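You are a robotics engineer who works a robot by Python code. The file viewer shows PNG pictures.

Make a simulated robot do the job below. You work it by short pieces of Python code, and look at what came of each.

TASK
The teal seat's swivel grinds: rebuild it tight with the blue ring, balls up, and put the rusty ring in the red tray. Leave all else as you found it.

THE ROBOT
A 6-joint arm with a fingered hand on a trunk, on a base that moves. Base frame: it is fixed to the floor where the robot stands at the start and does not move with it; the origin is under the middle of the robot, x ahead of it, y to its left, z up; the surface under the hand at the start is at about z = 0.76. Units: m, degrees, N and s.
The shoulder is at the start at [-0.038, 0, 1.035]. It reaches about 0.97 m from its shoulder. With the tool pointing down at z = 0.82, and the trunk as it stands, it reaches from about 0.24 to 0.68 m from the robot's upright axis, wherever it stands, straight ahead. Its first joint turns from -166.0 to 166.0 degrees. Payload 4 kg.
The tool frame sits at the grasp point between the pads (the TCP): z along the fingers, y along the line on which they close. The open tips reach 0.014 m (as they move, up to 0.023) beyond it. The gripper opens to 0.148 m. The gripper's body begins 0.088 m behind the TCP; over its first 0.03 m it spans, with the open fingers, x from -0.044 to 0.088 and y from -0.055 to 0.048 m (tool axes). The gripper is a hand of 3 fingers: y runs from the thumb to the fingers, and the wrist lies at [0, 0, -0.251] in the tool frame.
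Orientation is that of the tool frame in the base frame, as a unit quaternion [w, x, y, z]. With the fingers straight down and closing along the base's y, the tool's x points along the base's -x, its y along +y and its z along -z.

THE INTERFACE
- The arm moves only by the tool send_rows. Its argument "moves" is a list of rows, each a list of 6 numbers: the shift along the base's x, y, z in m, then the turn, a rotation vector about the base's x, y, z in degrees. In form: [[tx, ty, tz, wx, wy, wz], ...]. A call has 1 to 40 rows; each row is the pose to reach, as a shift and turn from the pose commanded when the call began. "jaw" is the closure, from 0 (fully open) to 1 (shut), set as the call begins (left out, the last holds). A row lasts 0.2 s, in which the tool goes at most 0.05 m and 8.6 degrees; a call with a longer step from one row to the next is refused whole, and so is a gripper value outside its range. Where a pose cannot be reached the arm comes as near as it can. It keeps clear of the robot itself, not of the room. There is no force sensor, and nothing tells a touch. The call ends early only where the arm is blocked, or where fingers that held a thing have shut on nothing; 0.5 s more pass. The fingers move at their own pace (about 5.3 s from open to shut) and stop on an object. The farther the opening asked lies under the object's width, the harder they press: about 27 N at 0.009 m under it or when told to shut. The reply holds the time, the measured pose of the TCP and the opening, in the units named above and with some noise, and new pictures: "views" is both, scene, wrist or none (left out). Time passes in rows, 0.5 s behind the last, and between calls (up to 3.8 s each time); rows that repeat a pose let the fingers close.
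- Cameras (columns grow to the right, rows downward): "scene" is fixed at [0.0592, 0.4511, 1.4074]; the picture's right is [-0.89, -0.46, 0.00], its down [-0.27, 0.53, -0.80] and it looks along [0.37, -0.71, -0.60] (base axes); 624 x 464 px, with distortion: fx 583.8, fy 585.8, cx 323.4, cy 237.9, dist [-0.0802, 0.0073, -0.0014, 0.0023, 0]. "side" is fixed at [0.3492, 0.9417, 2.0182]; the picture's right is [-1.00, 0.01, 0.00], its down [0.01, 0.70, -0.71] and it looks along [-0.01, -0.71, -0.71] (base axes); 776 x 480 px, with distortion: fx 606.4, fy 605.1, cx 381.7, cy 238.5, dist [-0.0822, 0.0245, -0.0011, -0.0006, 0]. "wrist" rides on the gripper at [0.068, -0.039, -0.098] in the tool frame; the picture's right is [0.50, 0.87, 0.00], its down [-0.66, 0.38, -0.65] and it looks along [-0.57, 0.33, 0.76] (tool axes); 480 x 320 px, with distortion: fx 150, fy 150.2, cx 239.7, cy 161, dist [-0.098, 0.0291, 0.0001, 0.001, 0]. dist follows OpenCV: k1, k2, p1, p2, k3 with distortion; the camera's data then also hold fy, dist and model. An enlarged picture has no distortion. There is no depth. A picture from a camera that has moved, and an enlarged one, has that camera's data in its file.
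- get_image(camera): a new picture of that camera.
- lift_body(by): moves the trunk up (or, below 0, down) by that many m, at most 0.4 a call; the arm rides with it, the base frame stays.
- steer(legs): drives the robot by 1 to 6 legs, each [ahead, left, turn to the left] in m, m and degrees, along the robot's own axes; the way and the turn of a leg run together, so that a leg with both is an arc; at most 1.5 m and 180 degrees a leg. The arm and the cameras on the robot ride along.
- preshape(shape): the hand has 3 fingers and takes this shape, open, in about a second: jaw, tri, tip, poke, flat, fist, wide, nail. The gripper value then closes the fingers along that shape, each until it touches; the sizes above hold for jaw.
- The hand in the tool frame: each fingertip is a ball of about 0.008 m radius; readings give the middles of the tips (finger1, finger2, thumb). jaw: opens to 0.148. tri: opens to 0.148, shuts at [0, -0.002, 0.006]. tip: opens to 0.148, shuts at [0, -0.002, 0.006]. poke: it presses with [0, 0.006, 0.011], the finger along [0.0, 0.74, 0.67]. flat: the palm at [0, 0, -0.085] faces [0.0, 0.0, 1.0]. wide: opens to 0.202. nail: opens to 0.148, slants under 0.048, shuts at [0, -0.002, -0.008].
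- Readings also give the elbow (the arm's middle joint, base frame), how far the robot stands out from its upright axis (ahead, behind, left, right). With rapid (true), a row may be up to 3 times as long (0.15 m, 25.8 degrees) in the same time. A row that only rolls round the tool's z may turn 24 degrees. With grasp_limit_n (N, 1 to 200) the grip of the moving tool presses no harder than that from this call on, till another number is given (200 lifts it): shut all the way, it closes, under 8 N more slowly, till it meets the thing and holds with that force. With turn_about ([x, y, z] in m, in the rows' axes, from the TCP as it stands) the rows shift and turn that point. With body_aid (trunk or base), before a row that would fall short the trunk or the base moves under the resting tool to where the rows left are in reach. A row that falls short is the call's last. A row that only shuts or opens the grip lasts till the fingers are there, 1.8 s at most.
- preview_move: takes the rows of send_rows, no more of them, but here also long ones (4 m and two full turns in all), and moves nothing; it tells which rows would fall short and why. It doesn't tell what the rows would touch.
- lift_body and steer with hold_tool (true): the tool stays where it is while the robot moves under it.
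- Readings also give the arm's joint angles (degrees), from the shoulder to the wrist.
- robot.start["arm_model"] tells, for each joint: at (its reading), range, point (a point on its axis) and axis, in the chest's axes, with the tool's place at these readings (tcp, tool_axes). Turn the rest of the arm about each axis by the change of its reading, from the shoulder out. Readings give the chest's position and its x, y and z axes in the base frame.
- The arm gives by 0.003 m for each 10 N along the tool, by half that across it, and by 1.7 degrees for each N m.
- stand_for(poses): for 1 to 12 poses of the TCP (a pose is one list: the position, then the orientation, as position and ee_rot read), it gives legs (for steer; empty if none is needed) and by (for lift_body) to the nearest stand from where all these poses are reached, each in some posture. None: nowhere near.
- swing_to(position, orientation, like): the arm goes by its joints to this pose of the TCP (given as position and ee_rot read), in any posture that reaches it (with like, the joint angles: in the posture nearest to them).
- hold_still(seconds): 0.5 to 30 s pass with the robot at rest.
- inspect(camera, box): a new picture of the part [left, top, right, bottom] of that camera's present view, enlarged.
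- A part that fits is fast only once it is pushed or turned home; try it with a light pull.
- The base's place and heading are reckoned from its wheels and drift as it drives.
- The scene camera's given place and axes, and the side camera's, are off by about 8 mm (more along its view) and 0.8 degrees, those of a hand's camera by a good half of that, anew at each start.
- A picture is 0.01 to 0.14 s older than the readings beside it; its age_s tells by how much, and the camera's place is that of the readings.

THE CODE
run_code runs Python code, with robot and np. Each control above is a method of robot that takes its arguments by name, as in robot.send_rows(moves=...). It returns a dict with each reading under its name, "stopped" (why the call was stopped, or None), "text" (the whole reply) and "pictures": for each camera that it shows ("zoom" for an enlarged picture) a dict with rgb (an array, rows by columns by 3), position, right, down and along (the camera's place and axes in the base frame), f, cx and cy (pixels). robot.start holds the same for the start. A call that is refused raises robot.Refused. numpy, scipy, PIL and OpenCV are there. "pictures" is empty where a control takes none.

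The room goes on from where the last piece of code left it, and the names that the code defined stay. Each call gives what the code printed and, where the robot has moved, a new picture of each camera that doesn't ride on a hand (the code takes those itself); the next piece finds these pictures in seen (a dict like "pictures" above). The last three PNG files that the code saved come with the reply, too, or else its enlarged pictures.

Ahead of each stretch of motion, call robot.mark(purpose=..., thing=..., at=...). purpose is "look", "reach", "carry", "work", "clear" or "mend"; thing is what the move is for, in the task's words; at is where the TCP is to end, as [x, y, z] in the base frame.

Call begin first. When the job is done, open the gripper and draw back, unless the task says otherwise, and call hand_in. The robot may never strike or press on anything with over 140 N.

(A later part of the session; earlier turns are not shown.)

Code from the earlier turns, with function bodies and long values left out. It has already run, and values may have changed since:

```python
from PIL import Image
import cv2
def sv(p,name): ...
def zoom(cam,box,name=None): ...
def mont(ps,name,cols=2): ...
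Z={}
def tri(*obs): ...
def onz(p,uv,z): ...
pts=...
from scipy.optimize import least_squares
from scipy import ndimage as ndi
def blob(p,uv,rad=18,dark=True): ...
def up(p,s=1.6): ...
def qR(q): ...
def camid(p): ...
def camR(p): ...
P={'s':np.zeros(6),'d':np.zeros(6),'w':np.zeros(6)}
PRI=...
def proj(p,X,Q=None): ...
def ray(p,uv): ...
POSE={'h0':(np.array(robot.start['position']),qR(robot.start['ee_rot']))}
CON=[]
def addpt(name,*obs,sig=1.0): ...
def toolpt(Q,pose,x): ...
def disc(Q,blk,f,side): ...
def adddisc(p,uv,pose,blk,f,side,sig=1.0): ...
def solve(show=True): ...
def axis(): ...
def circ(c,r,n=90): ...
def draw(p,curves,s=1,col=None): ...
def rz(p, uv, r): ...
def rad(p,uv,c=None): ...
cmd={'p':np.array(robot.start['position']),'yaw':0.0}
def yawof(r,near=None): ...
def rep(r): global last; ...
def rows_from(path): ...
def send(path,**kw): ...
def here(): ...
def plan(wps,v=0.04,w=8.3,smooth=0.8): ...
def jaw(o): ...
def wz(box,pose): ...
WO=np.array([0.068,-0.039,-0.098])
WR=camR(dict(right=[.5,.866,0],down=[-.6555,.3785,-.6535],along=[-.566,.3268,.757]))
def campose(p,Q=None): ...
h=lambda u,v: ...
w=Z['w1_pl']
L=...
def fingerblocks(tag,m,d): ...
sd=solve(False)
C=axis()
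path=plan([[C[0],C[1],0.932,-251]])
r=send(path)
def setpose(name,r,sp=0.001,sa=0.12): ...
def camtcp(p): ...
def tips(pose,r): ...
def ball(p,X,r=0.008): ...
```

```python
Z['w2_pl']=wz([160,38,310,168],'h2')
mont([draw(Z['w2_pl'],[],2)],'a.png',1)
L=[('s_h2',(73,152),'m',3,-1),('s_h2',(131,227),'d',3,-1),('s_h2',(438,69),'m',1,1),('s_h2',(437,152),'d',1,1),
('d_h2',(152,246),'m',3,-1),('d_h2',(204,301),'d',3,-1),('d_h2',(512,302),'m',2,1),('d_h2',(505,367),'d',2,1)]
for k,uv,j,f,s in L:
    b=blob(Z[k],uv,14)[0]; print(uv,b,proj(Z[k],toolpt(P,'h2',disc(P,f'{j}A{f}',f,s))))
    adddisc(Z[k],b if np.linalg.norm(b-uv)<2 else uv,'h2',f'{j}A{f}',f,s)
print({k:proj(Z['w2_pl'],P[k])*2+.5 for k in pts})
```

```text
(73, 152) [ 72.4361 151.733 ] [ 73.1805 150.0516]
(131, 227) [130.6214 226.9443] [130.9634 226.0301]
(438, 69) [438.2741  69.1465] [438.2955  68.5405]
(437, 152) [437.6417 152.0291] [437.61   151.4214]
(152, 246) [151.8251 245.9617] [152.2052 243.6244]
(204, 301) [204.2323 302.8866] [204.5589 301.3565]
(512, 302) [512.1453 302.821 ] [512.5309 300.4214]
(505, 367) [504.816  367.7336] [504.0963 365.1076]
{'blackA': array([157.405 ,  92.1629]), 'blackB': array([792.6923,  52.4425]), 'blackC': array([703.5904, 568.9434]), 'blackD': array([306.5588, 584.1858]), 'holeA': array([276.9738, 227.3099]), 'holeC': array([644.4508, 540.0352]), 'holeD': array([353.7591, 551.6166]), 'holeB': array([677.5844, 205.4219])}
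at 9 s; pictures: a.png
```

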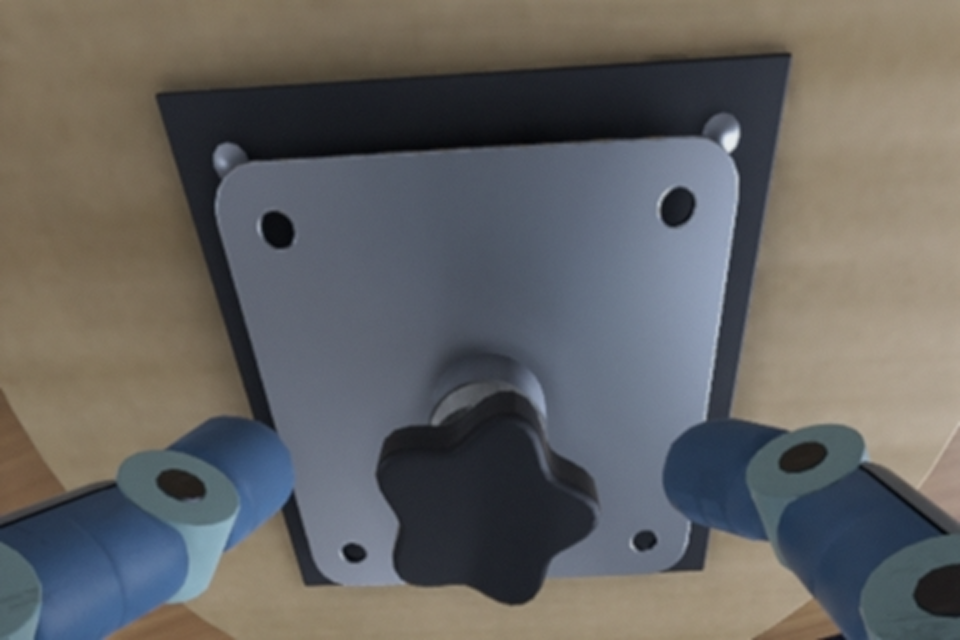

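```python
w=Z['w2_pl']
for k,uv in {'blackA':(157,95),'blackB':(791,54.5),'blackC':(704,570),'blackD':(305,586),'holeA':(276,229.5),'holeB':(677,206.5),'holeC':(644,540.5),'holeD':(353,552.5)}.items(): addpt(k,(w,h(*uv)),sig=0.6)
sd=solve(False);C=axis();print(C,P['w'],P['h1'],P['h2'],P['holeA'])
def star(c,z,ph,r0,a,n=120):
    t=np.linspace(0,2*np.pi,n,endpoint=False); r=r0+a*np.cos(5*(t-np.radians(ph)))
    return np.stack([c[0]+r*np.cos(t),c[1]+r*np.sin(t),z+0*t],1)
for z in (0.904,0.906):
  for p,uvs in [(w,[h(516,604),h(598,517),h(400,578),h(377,475)]),(Z['d_knob'],[(455,98),(312,96)]),(Z['s_knob'],[(278,55),(146,133),(402,101)])]:
    X=np.array([onz(p,uv,z)-C for uv in uvs]); print(z,np.hypot(X[:,0],X[:,1]),np.degrees(np.arctan2(X[:,1],X[:,0]))%72)
cs=[star(C,0.905,91,.0228,.0032),star(C,0.893,91,.0228,.0032)]
mont([draw(Z['s_knob'],cs),draw(Z['d_knob'],cs),draw(w,cs,1.5)],'a.png')
```

```text
cost 26.072124976625823 n 253 105
  res cTLin d [-0.618   2.5641]
[0.4446 0.061  0.8302] [ 0.004  -0.0023 -0.0042  0.0069  0.0051 -0.0057] [-0.0001 -0.0003  0.0001 -0.0001  0.0027 -0.0002] [-0.      0.0001 -0.0002 -0.0018  0.0001 -0.0002] [0.512  0.0698 0.8478]
0.904 [0.0262 0.025  0.0266 0.0248] [11.3103 13.103  17.3887 24.7086]
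0.904 [0.027  0.0273] [19.5523 15.6398]
0.904 [0.0274 0.0259 0.0266] [17.1047 15.8265 22.224 ]
0.906 [0.0245 0.0248 0.0253 0.0249] [12.2847 16.0654 15.2731 21.9663]
0.906 [0.0258 0.0259] [17.2601 17.2653]
0.906 [0.0251 0.0249 0.026 ] [16.288  20.2351 17.5589]
at 9 s; pictures: a.png
```

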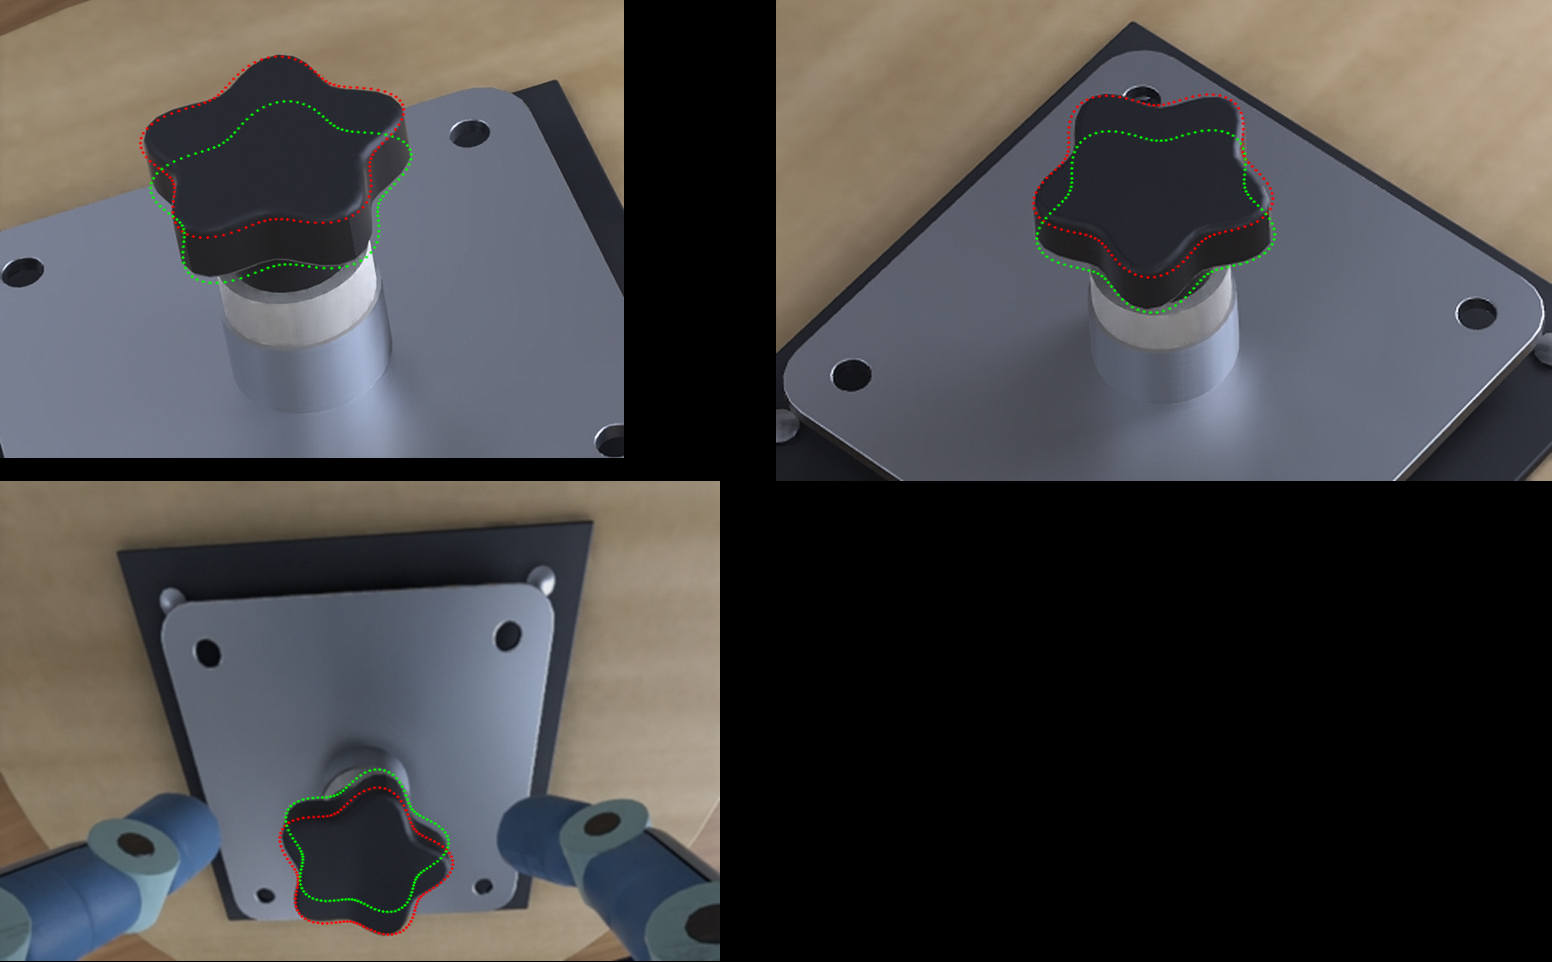

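```python
AX=np.array([0.4444,0.0608])
robot.mark(purpose='reach',thing='star knob of the swivel',at=[AX[0],AX[1],0.905])
r=send(plan([[AX[0],AX[1],0.905,-241]],v=0.015),jaw=jaw(0.066))
r=send([here()],jaw=1)
def look(name,box=(160,60,310,190)):
    setpose(name,last); del P[name]; del PRI[name]
    Z['w_'+name]=wz(list(box),name); print('camtcp-cmd',np.round((camtcp(Z['w_'+name])-cmd['p'])*1000,1))
    c=np.array(last['position'])+[0,0,-0.015]
    for cam,k,hw in (('scene','s',(60,46)),('side','d',(42,27))):
        u=proj(Z[k+'0'],c); Z[k+'_'+name]=zoom(cam,[int(max(0,u[0]-hw[0])),int(u[1]-hw[1]),int(u[0]+hw[0]),int(min(u[1]+hw[1],464))])
    return Z['s_'+name],Z['d_'+name],Z['w_'+name]
def show(ps,cs=[],name='a.png'):
    mont([draw(p,cs,1.5 if camid(p)=='w' else 1) for p in ps],name)
show(look('g1'))
```

```text
t 10.2 stop None pos [0.4444, 0.0624, 0.906] err mm [0.  1.6 1. ] yaw -241.08 (cmd -241.00) tilt [-0.27 -0.24] open 0.0656
   tips r [0.0394 0.0394 0.041 ] z [0.006  0.0061 0.0067] j [-5.1, 3.7, 0.0, 123.9, -1.8, 42.1, 157.6] chest [0.0288, 0.0286, 1.0403]
t 11.9 stop None pos [0.4452, 0.0622, 0.905] err mm [ 0.8  1.4 -0. ] yaw -241.18 (cmd -241.00) tilt [-0.08 -0.35] open 0.0426
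   tips r [0.0231 0.0283 0.0296] z [0.0051 0.0052 0.0048] j [-5.2, 3.8, 0.0, 123.9, -1.8, 41.9, 157.7] chest [0.0291, 0.0288, 1.0403]
camtcp-cmd [ 1.7  1.4 -0.6]
at 12 s; pictures: scene, side, a.png
```

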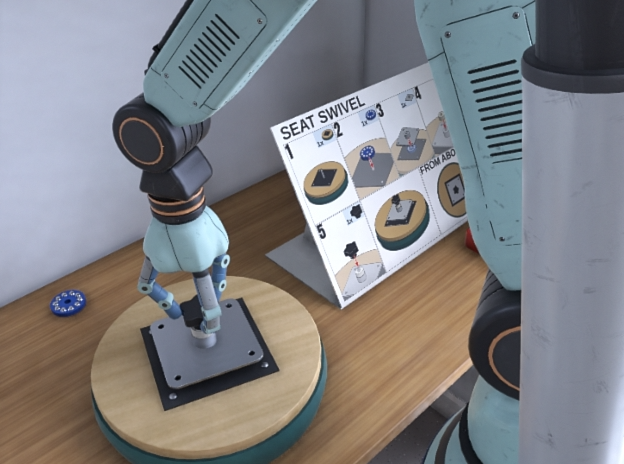

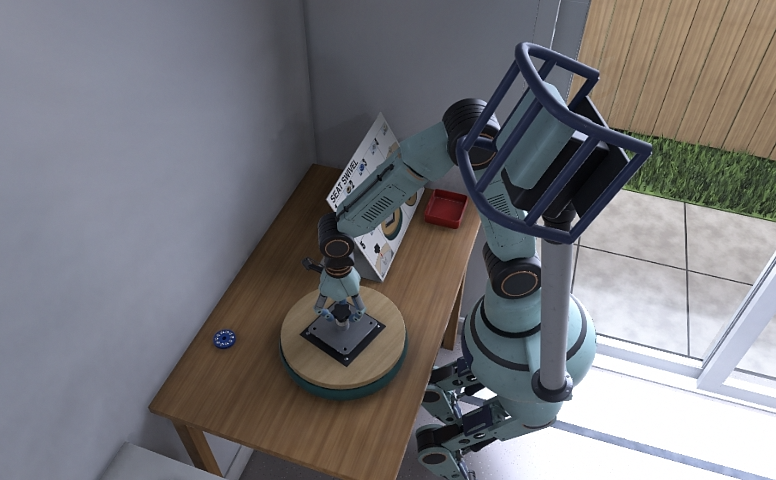

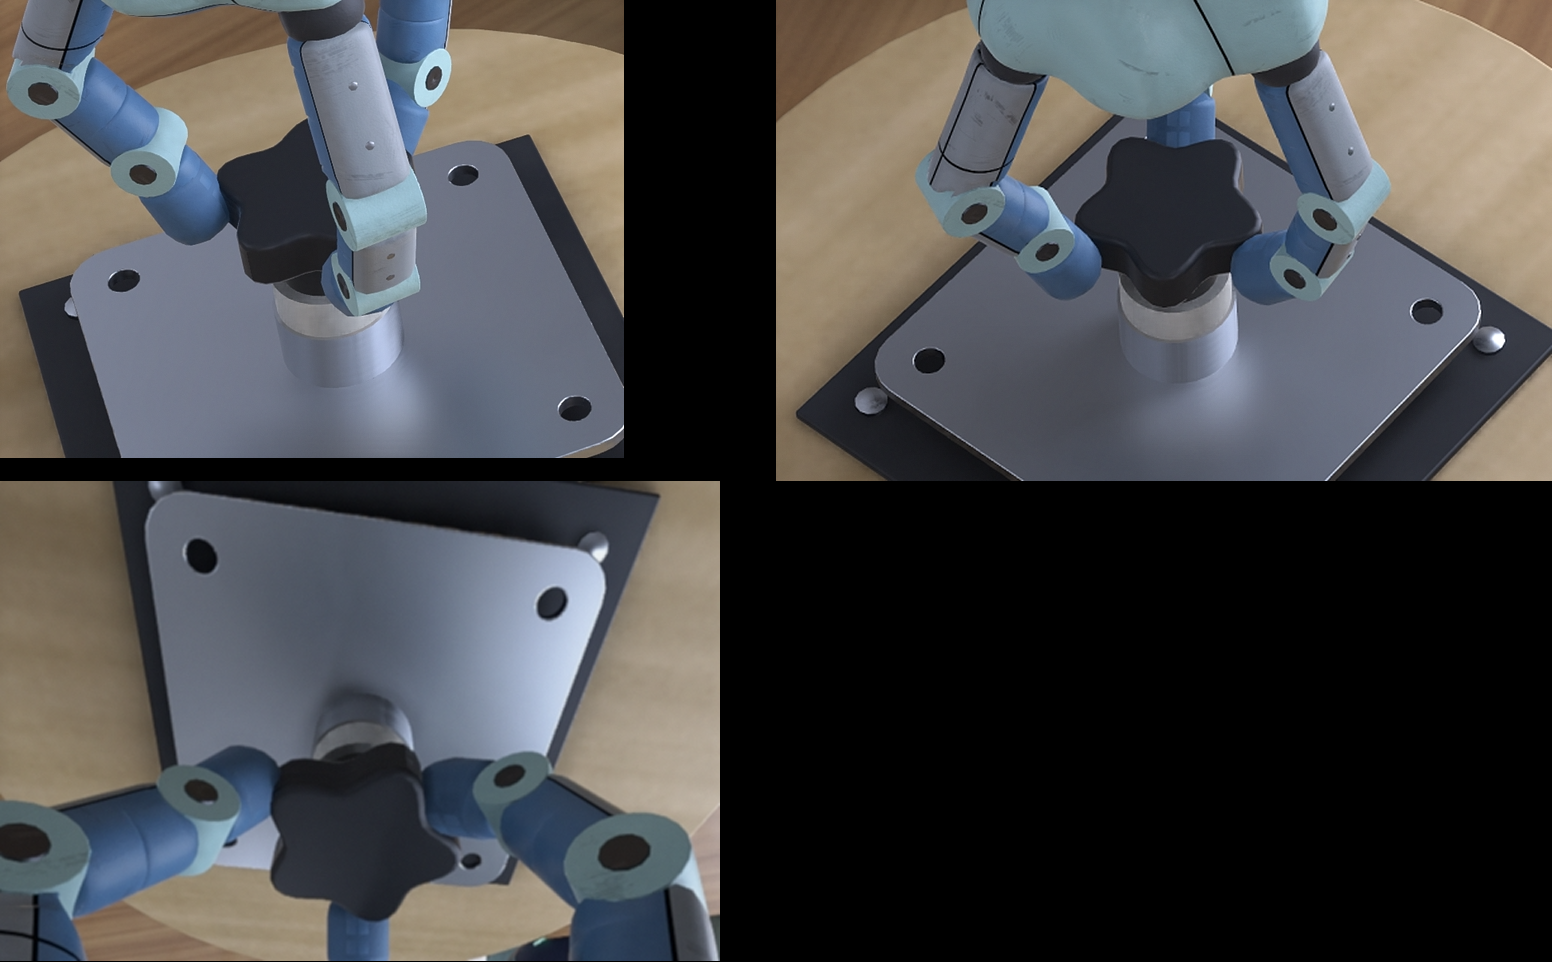

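```python
robot.mark(purpose='work',thing='star knob (unscrew)',at=[AX[0],AX[1],0.905])
r=send(plan([[AX[0],AX[1],0.905,-217]],w=8))
ps=look('g2'); show(ps,[star(C,0.9055,89+24,.0222,.003)]+[P[k] for k in pts])
```

```text
t 13.3 stop None pos [0.4452, 0.0622, 0.905] err mm [ 0.8  1.4 -0. ] yaw -217.09 (cmd -217.00) tilt [ 0.11 -0.4 ] open 0.0427
   tips r [0.0243 0.0284 0.0281] z [0.0053 0.0043 0.0054] j [-5.2, 3.7, 0.0, 124.0, -2.0, 41.7, 133.8] chest [0.0289, 0.029, 1.0403]
camtcp-cmd [ 2.   2.5 -0.7]
at 13 s; pictures: scene, side, a.png
```

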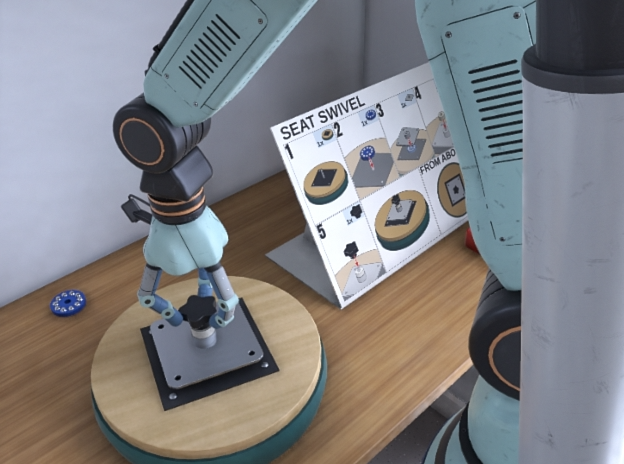

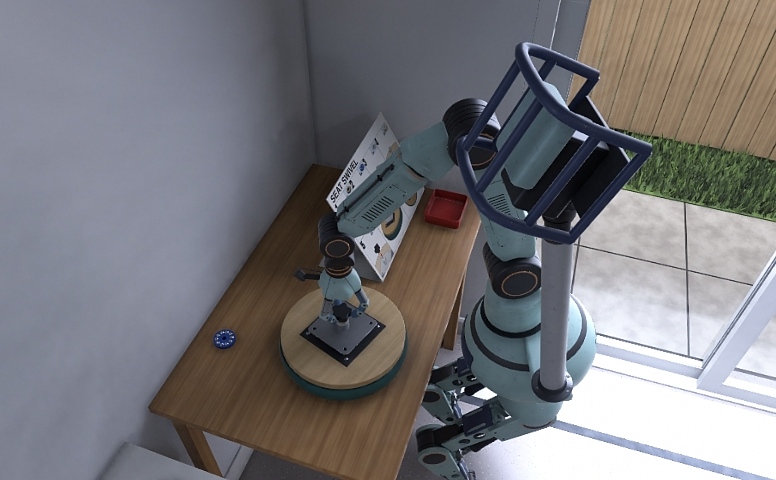

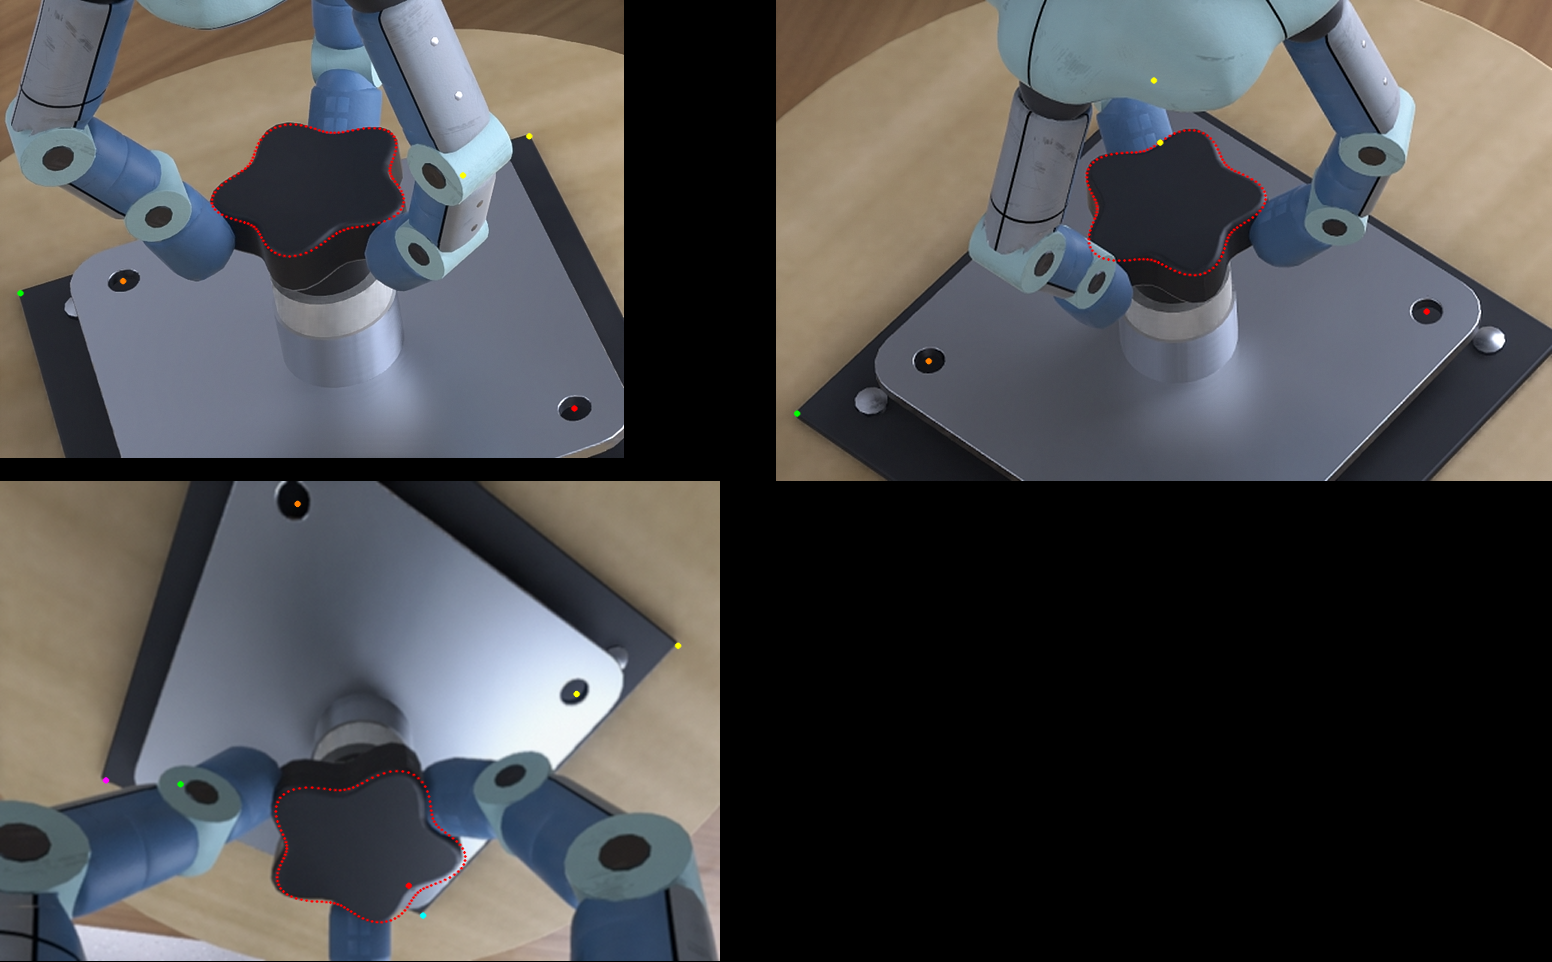

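```python
try:
    r=send(plan([[AX[0],AX[1],0.907,83]],w=22))
except robot.Refused as e:
    print('refused',e); r=send(plan([[AX[0],AX[1],0.905,83]],w=22))
ps=look('g3'); show(ps,[star(C,0.9055,89+324,.0222,.003)]+[P[k] for k in pts])
```

```text
t 16.9 stop None pos [0.4451, 0.062, 0.9058] err mm [ 0.7  1.2 -1.2] yaw 83.27 (cmd 83.00) tilt [-0.41 -0.06] open 0.0425
   tips r [0.0243 0.0286 0.0281] z [0.0053 0.0054 0.0054] j [-5.1, 3.9, 0.0, 123.5, -1.5, 42.5, -167.2] chest [0.0292, 0.0291, 1.0403]
camtcp-cmd [ 3.3  1.2 -1.3]
at 17 s; pictures: scene, side, a.png
```

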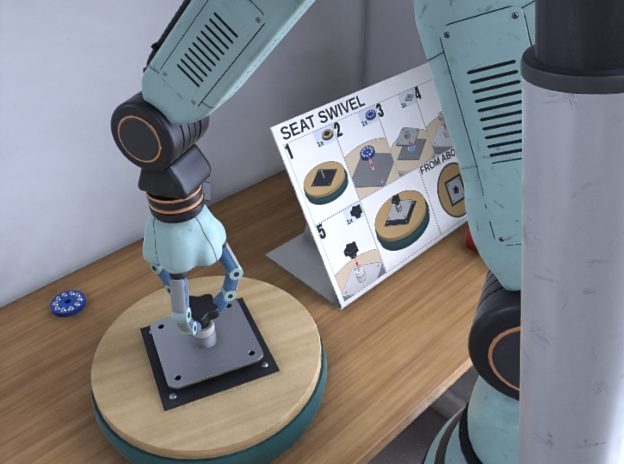

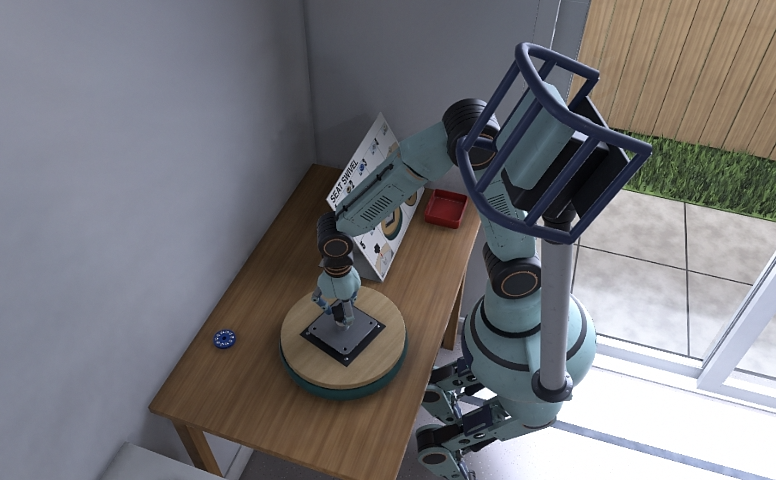

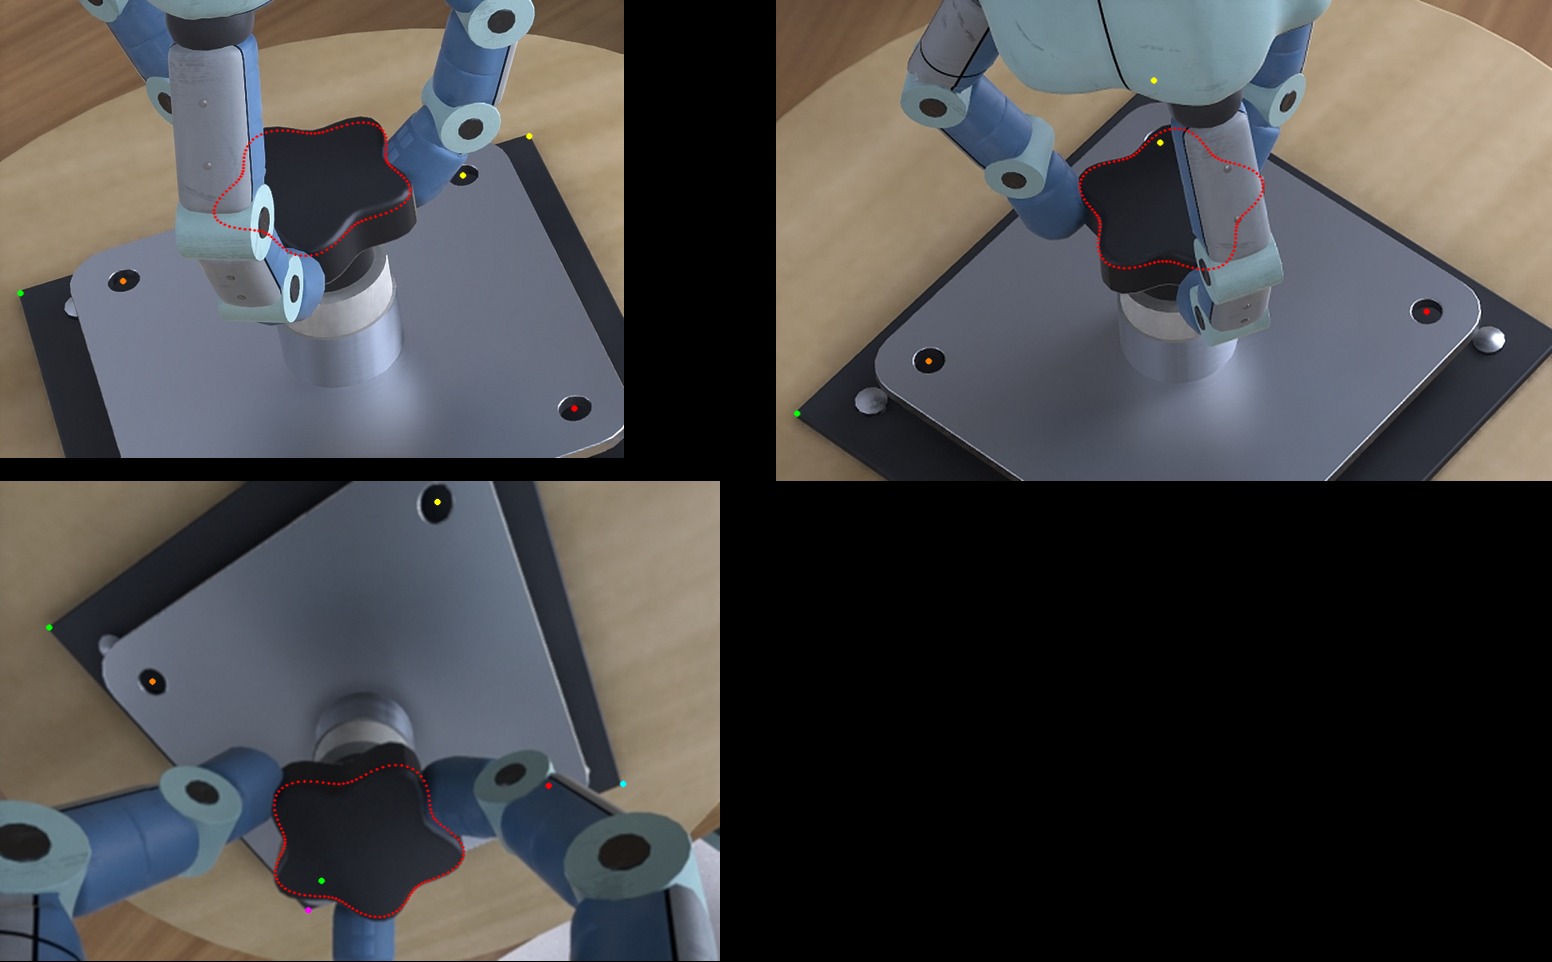

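```python
def edges(p,X,srch=8,pol=0,minG=6):
    """find image edges along the normals of the projected closed curve X; pol>0: outside brighter"""
    if '_g' not in p: p['_g']=cv2.GaussianBlur(p['rgb'].astype(np.float32),(0,0),0.8)
    uv=proj(p,X); t=np.roll(uv,-1,0)-np.roll(uv,1,0); t/=np.linalg.norm(t,axis=1)[:,None]+1e-9; n=np.stack([t[:,1],-t[:,0]],1)
    if ((uv-uv.mean(0))*n).sum()<0: n=-n
    s=np.arange(-srch-1,srch+1.01,0.25); S=uv[:,None]+n[:,None]*s[None,:,None]
    I=np.stack([ndi.map_coordinates(p['_g'][...,c],[S[...,1],S[...,0]],order=1,mode='nearest') for c in range(3)],-1)
    G=(I[:,8:]-I[:,:-8])/2; g=np.linalg.norm(G,axis=2)/1.73 if pol==0 else pol*G.mean(2)
    k=g.argmax(1); ok=(g.max(1)>minG)&(k>0)&(k<g.shape[1]-1); off=s[4:-4][k]
    H,W=p['rgb'].shape[:2]; ok&=(uv[:,0]>2)&(uv[:,0]<W-3)&(uv[:,1]>2)&(uv[:,1]<H-3)
    E=uv+n*off[:,None]
    col=lambda d:np.stack([ndi.map_coordinates(p['_g'][...,c],[E[:,1]+d*n[:,1],E[:,0]+d*n[:,0]],order=1,mode='nearest') for c in range(3)],-1)
    return E,n,ok,col(-3),col(3)
def facing(p,X):
    t=np.roll(X,-1,0)-np.roll(X,1,0); n=np.stack([t[:,1],-t[:,0]],1); n/=np.linalg.norm(n,axis=1)[:,None]
    d=(campose(p)[0]-X)[:,:2]; d/=np.linalg.norm(d,axis=1)[:,None]; return (n*d).sum(1)
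def fit(items,x0,srchs=(12,6,3),scale=None):
    """items: (pic, fn(x)->curve, select(p,X,cin,cout)->mask, pol)"""
    x=np.array(x0,float)
    for sr in srchs:
        D=[]
        for p,fn,sel,pol in items:
            X=fn(x);E,n,ok,ci,co=edges(p,X,sr,pol); ok&=sel(p,X,ci,co); D.append((p,fn,E,n,ok))
        f=lambda x:np.concatenate([((proj(p,fn(x))-E)*n).sum(1)[ok] for p,fn,E,n,ok in D])
        S=least_squares(f,x,loss='cauchy',f_scale=max(0.7,sr/5),x_scale='jac'); x=S.x
    return x,[int(d[4].sum()) for d in D],round(float(np.median(abs(S.fun))),2)
dark=lambda p,X,ci,co:(facing(p,X)<-0.1)&(ci.max(1)<75)&(ci[:,2]-ci[:,0]<20)
def knobfit(ps,z,ph):
    best=None
    for dz in (0,0.002,0.004):
        o=fit([(p,lambda x:star(C,x[0],x[1],.0222,.003,200),dark,1) for p in ps],[z+dz,ph])
        if best is None or sum(o[1])>sum(best[1]): best=o
    return best
print(knobfit([Z['s_knob'],Z['d_knob']],.9055,89))
for n,ph in (('g1',89),('g2',113),('g3',413)):
    print(n,knobfit([Z['s_'+n],Z['d_'+n]],.9055,ph),knobfit([Z['s_'+n]],.9055,ph),knobfit([Z['d_'+n]],.9055,ph))
mont([zoom('scene',[335,235,395,295]),zoom('scene',[180,305,235,350])],'a.png')
```

```text
(array([ 0.9055, 88.231 ]), [91, 74], 0.95)
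g1 (array([ 0.9055, 87.9894]), [45, 84], 0.68) (array([ 0.9056, 88.0278]), [44], 0.58) (array([ 0.9054, 87.959 ]), [87], 1.06)
g2 (array([  0.9055, 112.1884]), [94, 86], 0.83) (array([  0.9057, 112.0023]), [94], 0.77) (array([  0.9054, 112.4573]), [87], 0.72)
g3 (array([  0.9068, 414.355 ]), [61, 47], 0.78) (array([  0.9069, 414.1418]), [61], 0.73) (array([  0.9066, 414.2589]), [47], 0.65)
at 17 s; pictures: a.png
```

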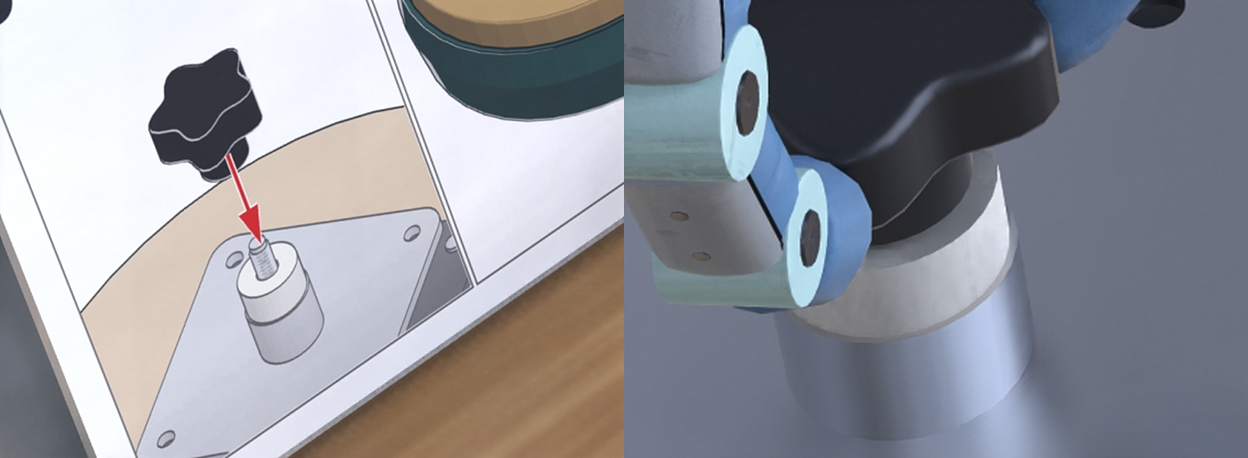

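```python
kz,kph=0.9068,414.3
AX=np.array([0.4441,0.0603])
def unscrew(name):
    global kz,kph
    y0=(-241+kph-89+254)%24-254
    z=kz-0.0005
    robot.mark(purpose='work',thing='star knob (unscrew)',at=[AX[0],AX[1],z+0.0035])
    r=send([here()]+plan([[AX[0],AX[1],z,y0]],w=23),jaw=jaw(0.064))
    assert not r['stopped']
    r=send([here()],jaw=1); assert not r['stopped'] and 0.038<r['opening']<0.048
    r=send(plan([[AX[0],AX[1],z+0.0035,84]],w=23)); assert not r['stopped']
    ps=look(name); d=84-y0; ez=kz+0.0015*d/360
    o=knobfit(ps[:2],ez,kph+d); print('expected',ez,kph+d,'got',o); kz,kph=o[0]
    show(ps,[star(C,kz,kph,.0222,.003)]+[P[k] for k in pts])
    return kz-ez
print(unscrew('g4'))
```

```text
t 21.9 stop None pos [0.4439, 0.0593, 0.9068] err mm [-0.2 -1.   0.5] yaw -251.70 (cmd -251.70) tilt [-0.15 -0.6 ] open 0.0642
   tips r [0.0399 0.0401 0.0393] z [0.0065 0.006  0.0056] j [-5.1, 3.5, 0.0, 123.9, -2.2, 42.3, 168.4] chest [0.0289, 0.0286, 1.0403]
t 23.8 stop None pos [0.4419, 0.0595, 0.9043] err mm [-2.2 -0.8 -2. ] yaw -251.45 (cmd -251.70) tilt [-0.24 -0.53] open 0.0406
   tips r [0.0272 0.028  0.0265] z [0.0052 0.0049 0.0057] j [-5.2, 3.6, 0.0, 124.0, -2.2, 42.2, 168.3] chest [0.0288, 0.0285, 1.0402]
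t 27.7 stop None pos [0.4433, 0.0601, 0.9081] err mm [-0.8 -0.2 -1.7] yaw 83.68 (cmd 84.00) tilt [-0.49 -0.13] open 0.0406
   tips r [0.0272 0.0263 0.0265] z [0.0052 0.0047 0.0057] j [-5.0, 3.4, 0.0, 123.9, -1.5, 42.6, -167.7] chest [0.0289, 0.0287, 1.0402]
camtcp-cmd [-1.2  0.9 -2.8]
expected 0.90819875 750.0 got (array([  0.9082, 749.4524]), [50, 50], 0.75)
3.08190960881527e-05
at 28 s; pictures: scene, side, a.png
```

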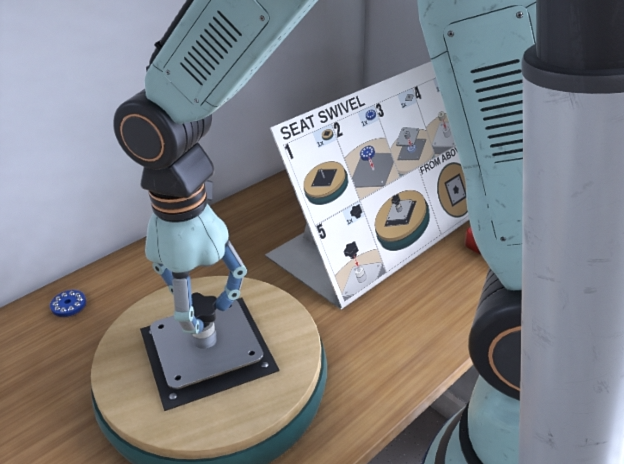

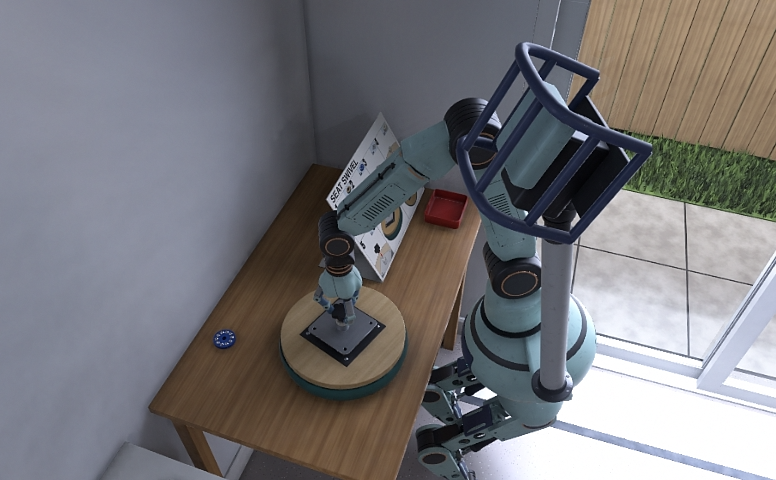

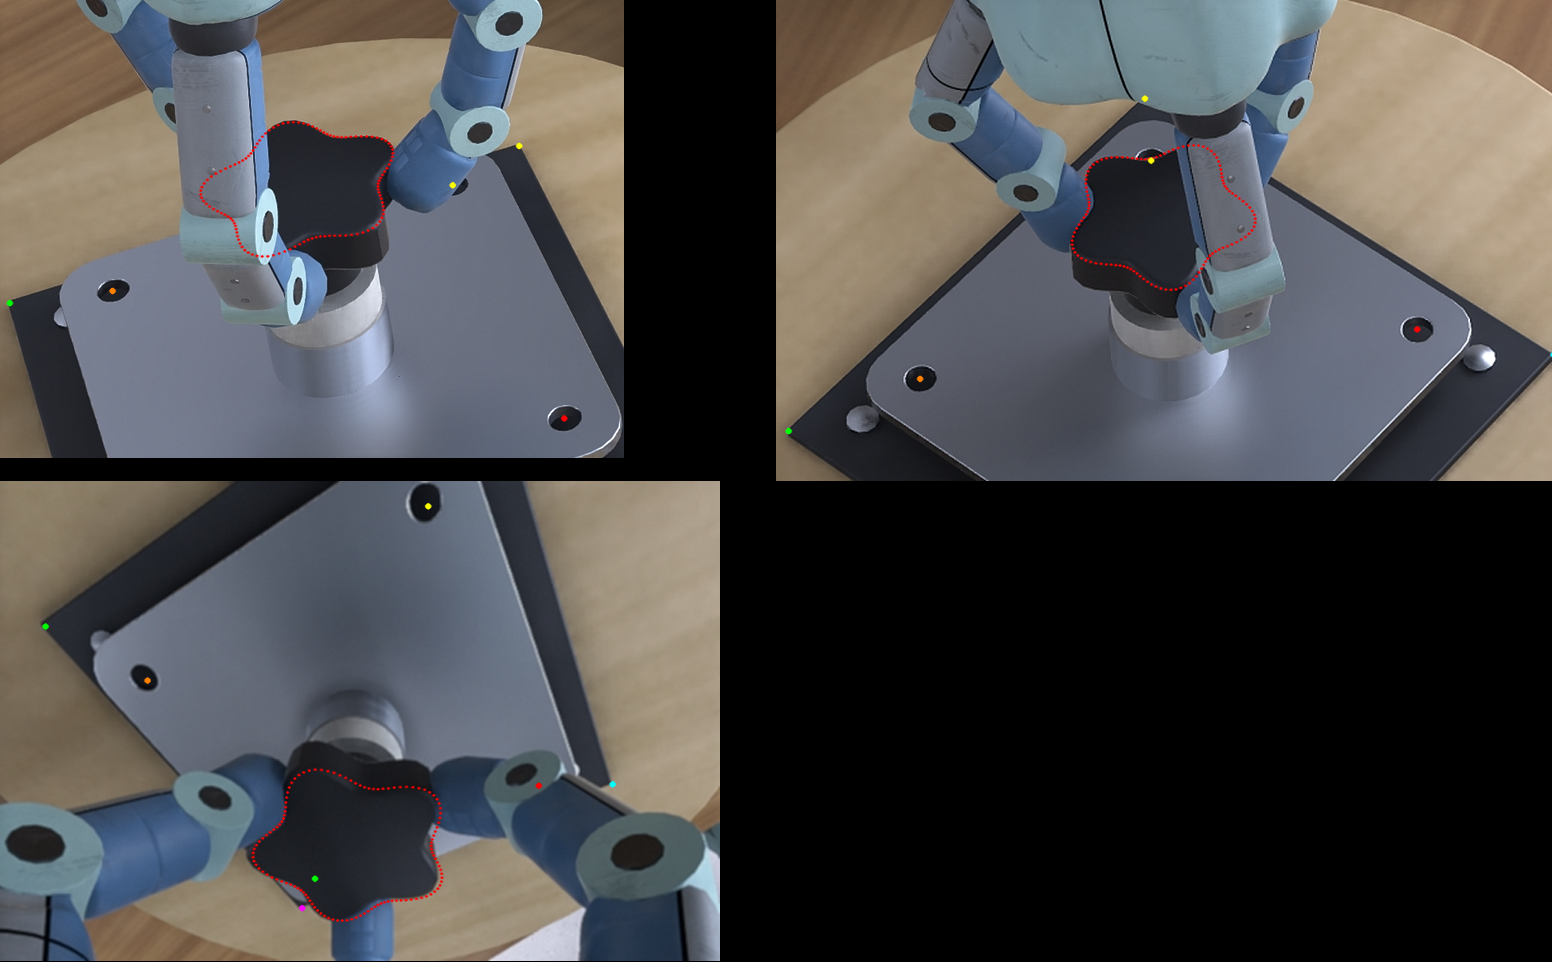

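```python
AX=np.array([0.4446,0.0607])
print(unscrew('g5'))
```

```text
t 32.5 stop None pos [0.4444, 0.0613, 0.9085] err mm [-0.2  0.6  0.8] yaw -252.75 (cmd -252.55) tilt [-0.2  -0.28] open 0.0635
   tips r [0.04   0.0391 0.0396] z [0.0056 0.0061 0.0055] j [-5.1, 3.5, 0.0, 123.5, -1.8, 42.7, 169.1] chest [0.0289, 0.0286, 1.0403]
t 34.3 stop None pos [0.4457, 0.0596, 0.9069] err mm [ 1.1 -1.1 -0.8] yaw -252.50 (cmd -252.55) tilt [-0.2  -0.28] open 0.0417
   tips r [0.028  0.0246 0.0291] z [0.005  0.0055 0.004 ] j [-5.1, 3.6, 0.0, 123.5, -1.8, 42.6, 168.9] chest [0.0292, 0.0286, 1.0403]
t 38.2 stop None pos [0.4452, 0.0603, 0.9094] err mm [ 0.6 -0.4 -1.8] yaw 84.16 (cmd 84.00) tilt [ 0.08 -0.09] open 0.0416
   tips r [0.0275 0.0246 0.0291] z [0.0045 0.0055 0.004 ] j [-4.9, 3.2, 0.0, 123.7, -1.5, 42.5, -168.2] chest [0.0293, 0.0284, 1.0403]
camtcp-cmd [ 1.5  0.9 -1.7]
expected 0.9096318507173788 1086.0 got (array([   0.9095, 1084.3103]), [63, 56], 0.73)
-0.00010604669968239389
at 38 s; pictures: scene, side, a.png
```

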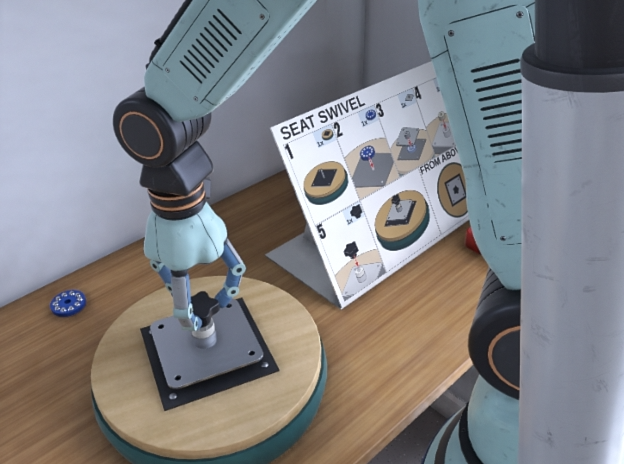

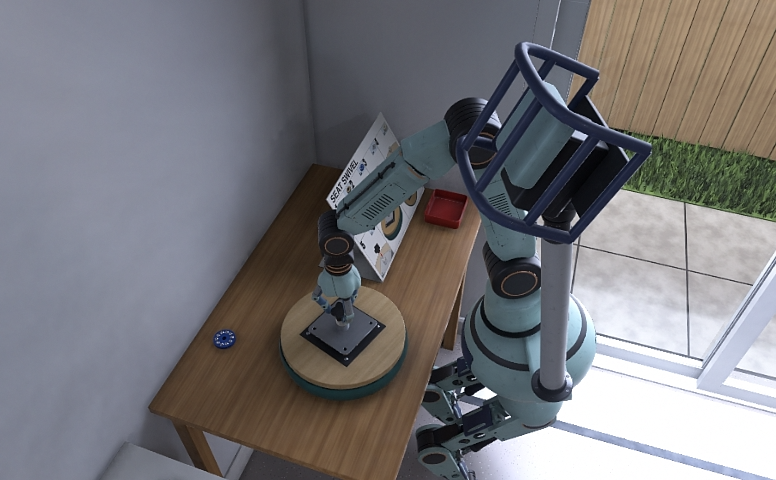

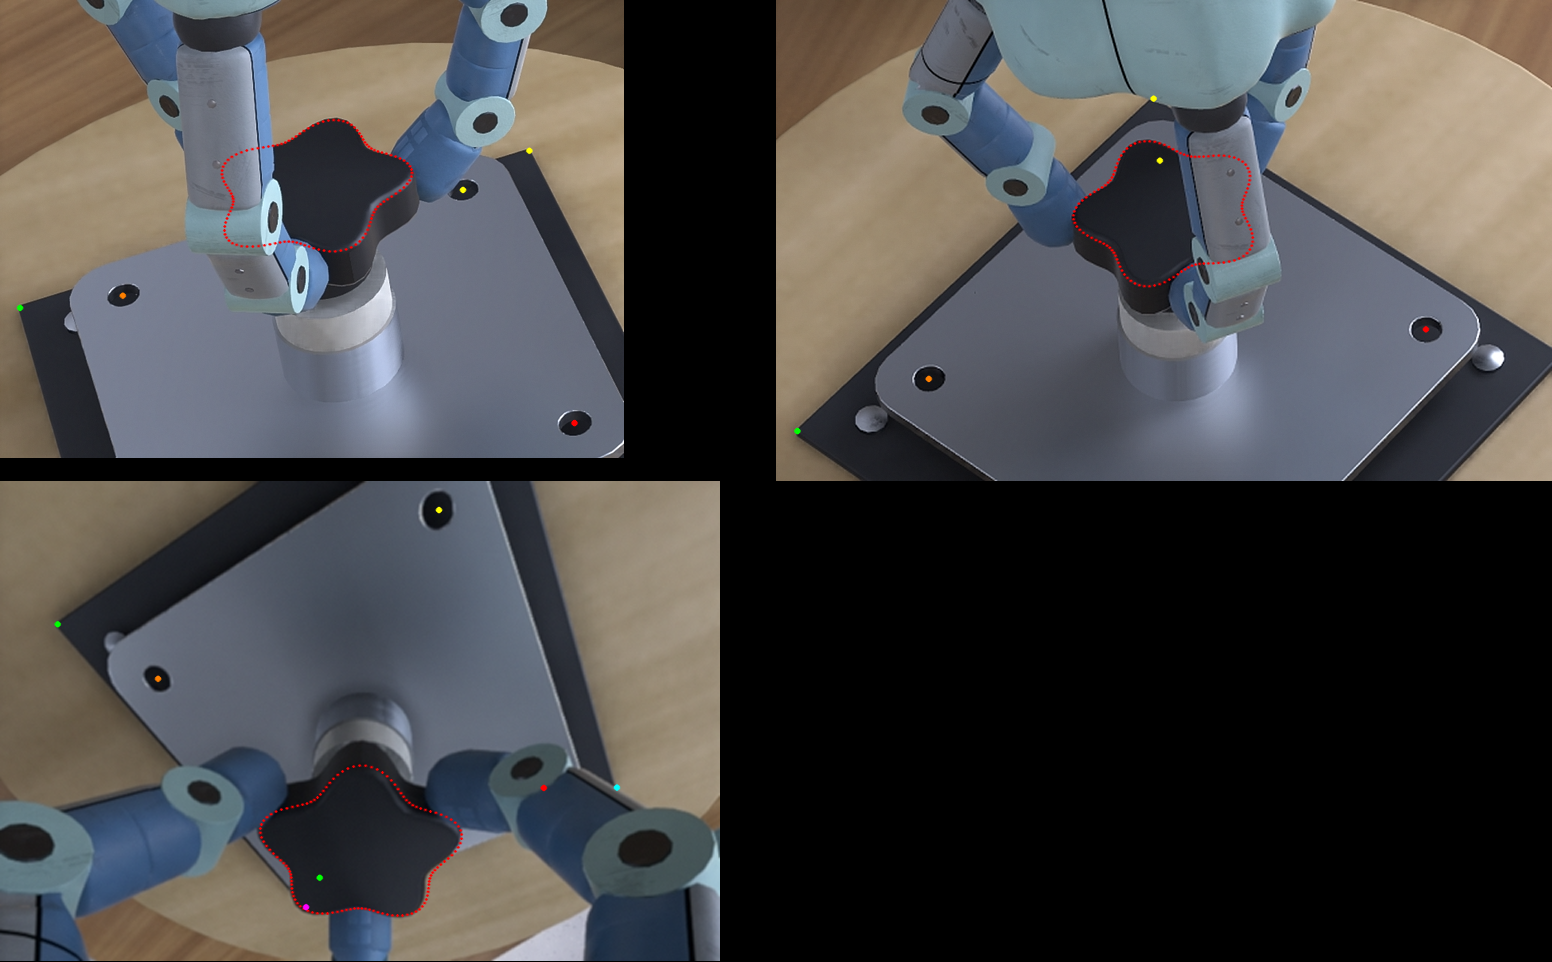

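```python
kph=1085.0
print(unscrew('g6'))
```

```text
t 43.0 stop None pos [0.4431, 0.0604, 0.9105] err mm [-1.5 -0.3  1.5] yaw -253.17 (cmd -253.00) tilt [-0.18 -0.44] open 0.0637
   tips r [0.0388 0.0397 0.0399] z [0.0059 0.0058 0.006 ] j [-5.1, 3.2, 0.0, 123.6, -1.8, 42.8, 169.6] chest [0.0289, 0.0286, 1.0403]
t 45.0 stop None pos [0.4443, 0.0602, 0.9083] err mm [-0.3 -0.5 -0.7] yaw -253.01 (cmd -253.00) tilt [-0.11 -0.34] open 0.0432
   tips r [0.0235 0.0285 0.0289] z [0.0048 0.0044 0.0043] j [-5.2, 3.3, 0.0, 123.6, -1.8, 42.6, 169.3] chest [0.0291, 0.0288, 1.0403]
t 48.8 stop None pos [0.4458, 0.062, 0.91] err mm [ 1.2  1.3 -2.5] yaw 84.32 (cmd 84.00) tilt [-0.49 -0.14] open 0.043
   tips r [0.0235 0.0289 0.0289] z [0.0048 0.0049 0.0043] j [-5.0, 3.4, 0.0, 123.2, -1.4, 43.4, -168.2] chest [0.0293, 0.0288, 1.0403]
camtcp-cmd [ 0.5  2.  -1. ]
expected 0.9109299706843631 1422.0 got (array([   0.911 , 1420.4397]), [59, 48], 0.71)
9.145369291041483e-05
at 49 s; pictures: scene, side, a.png
```

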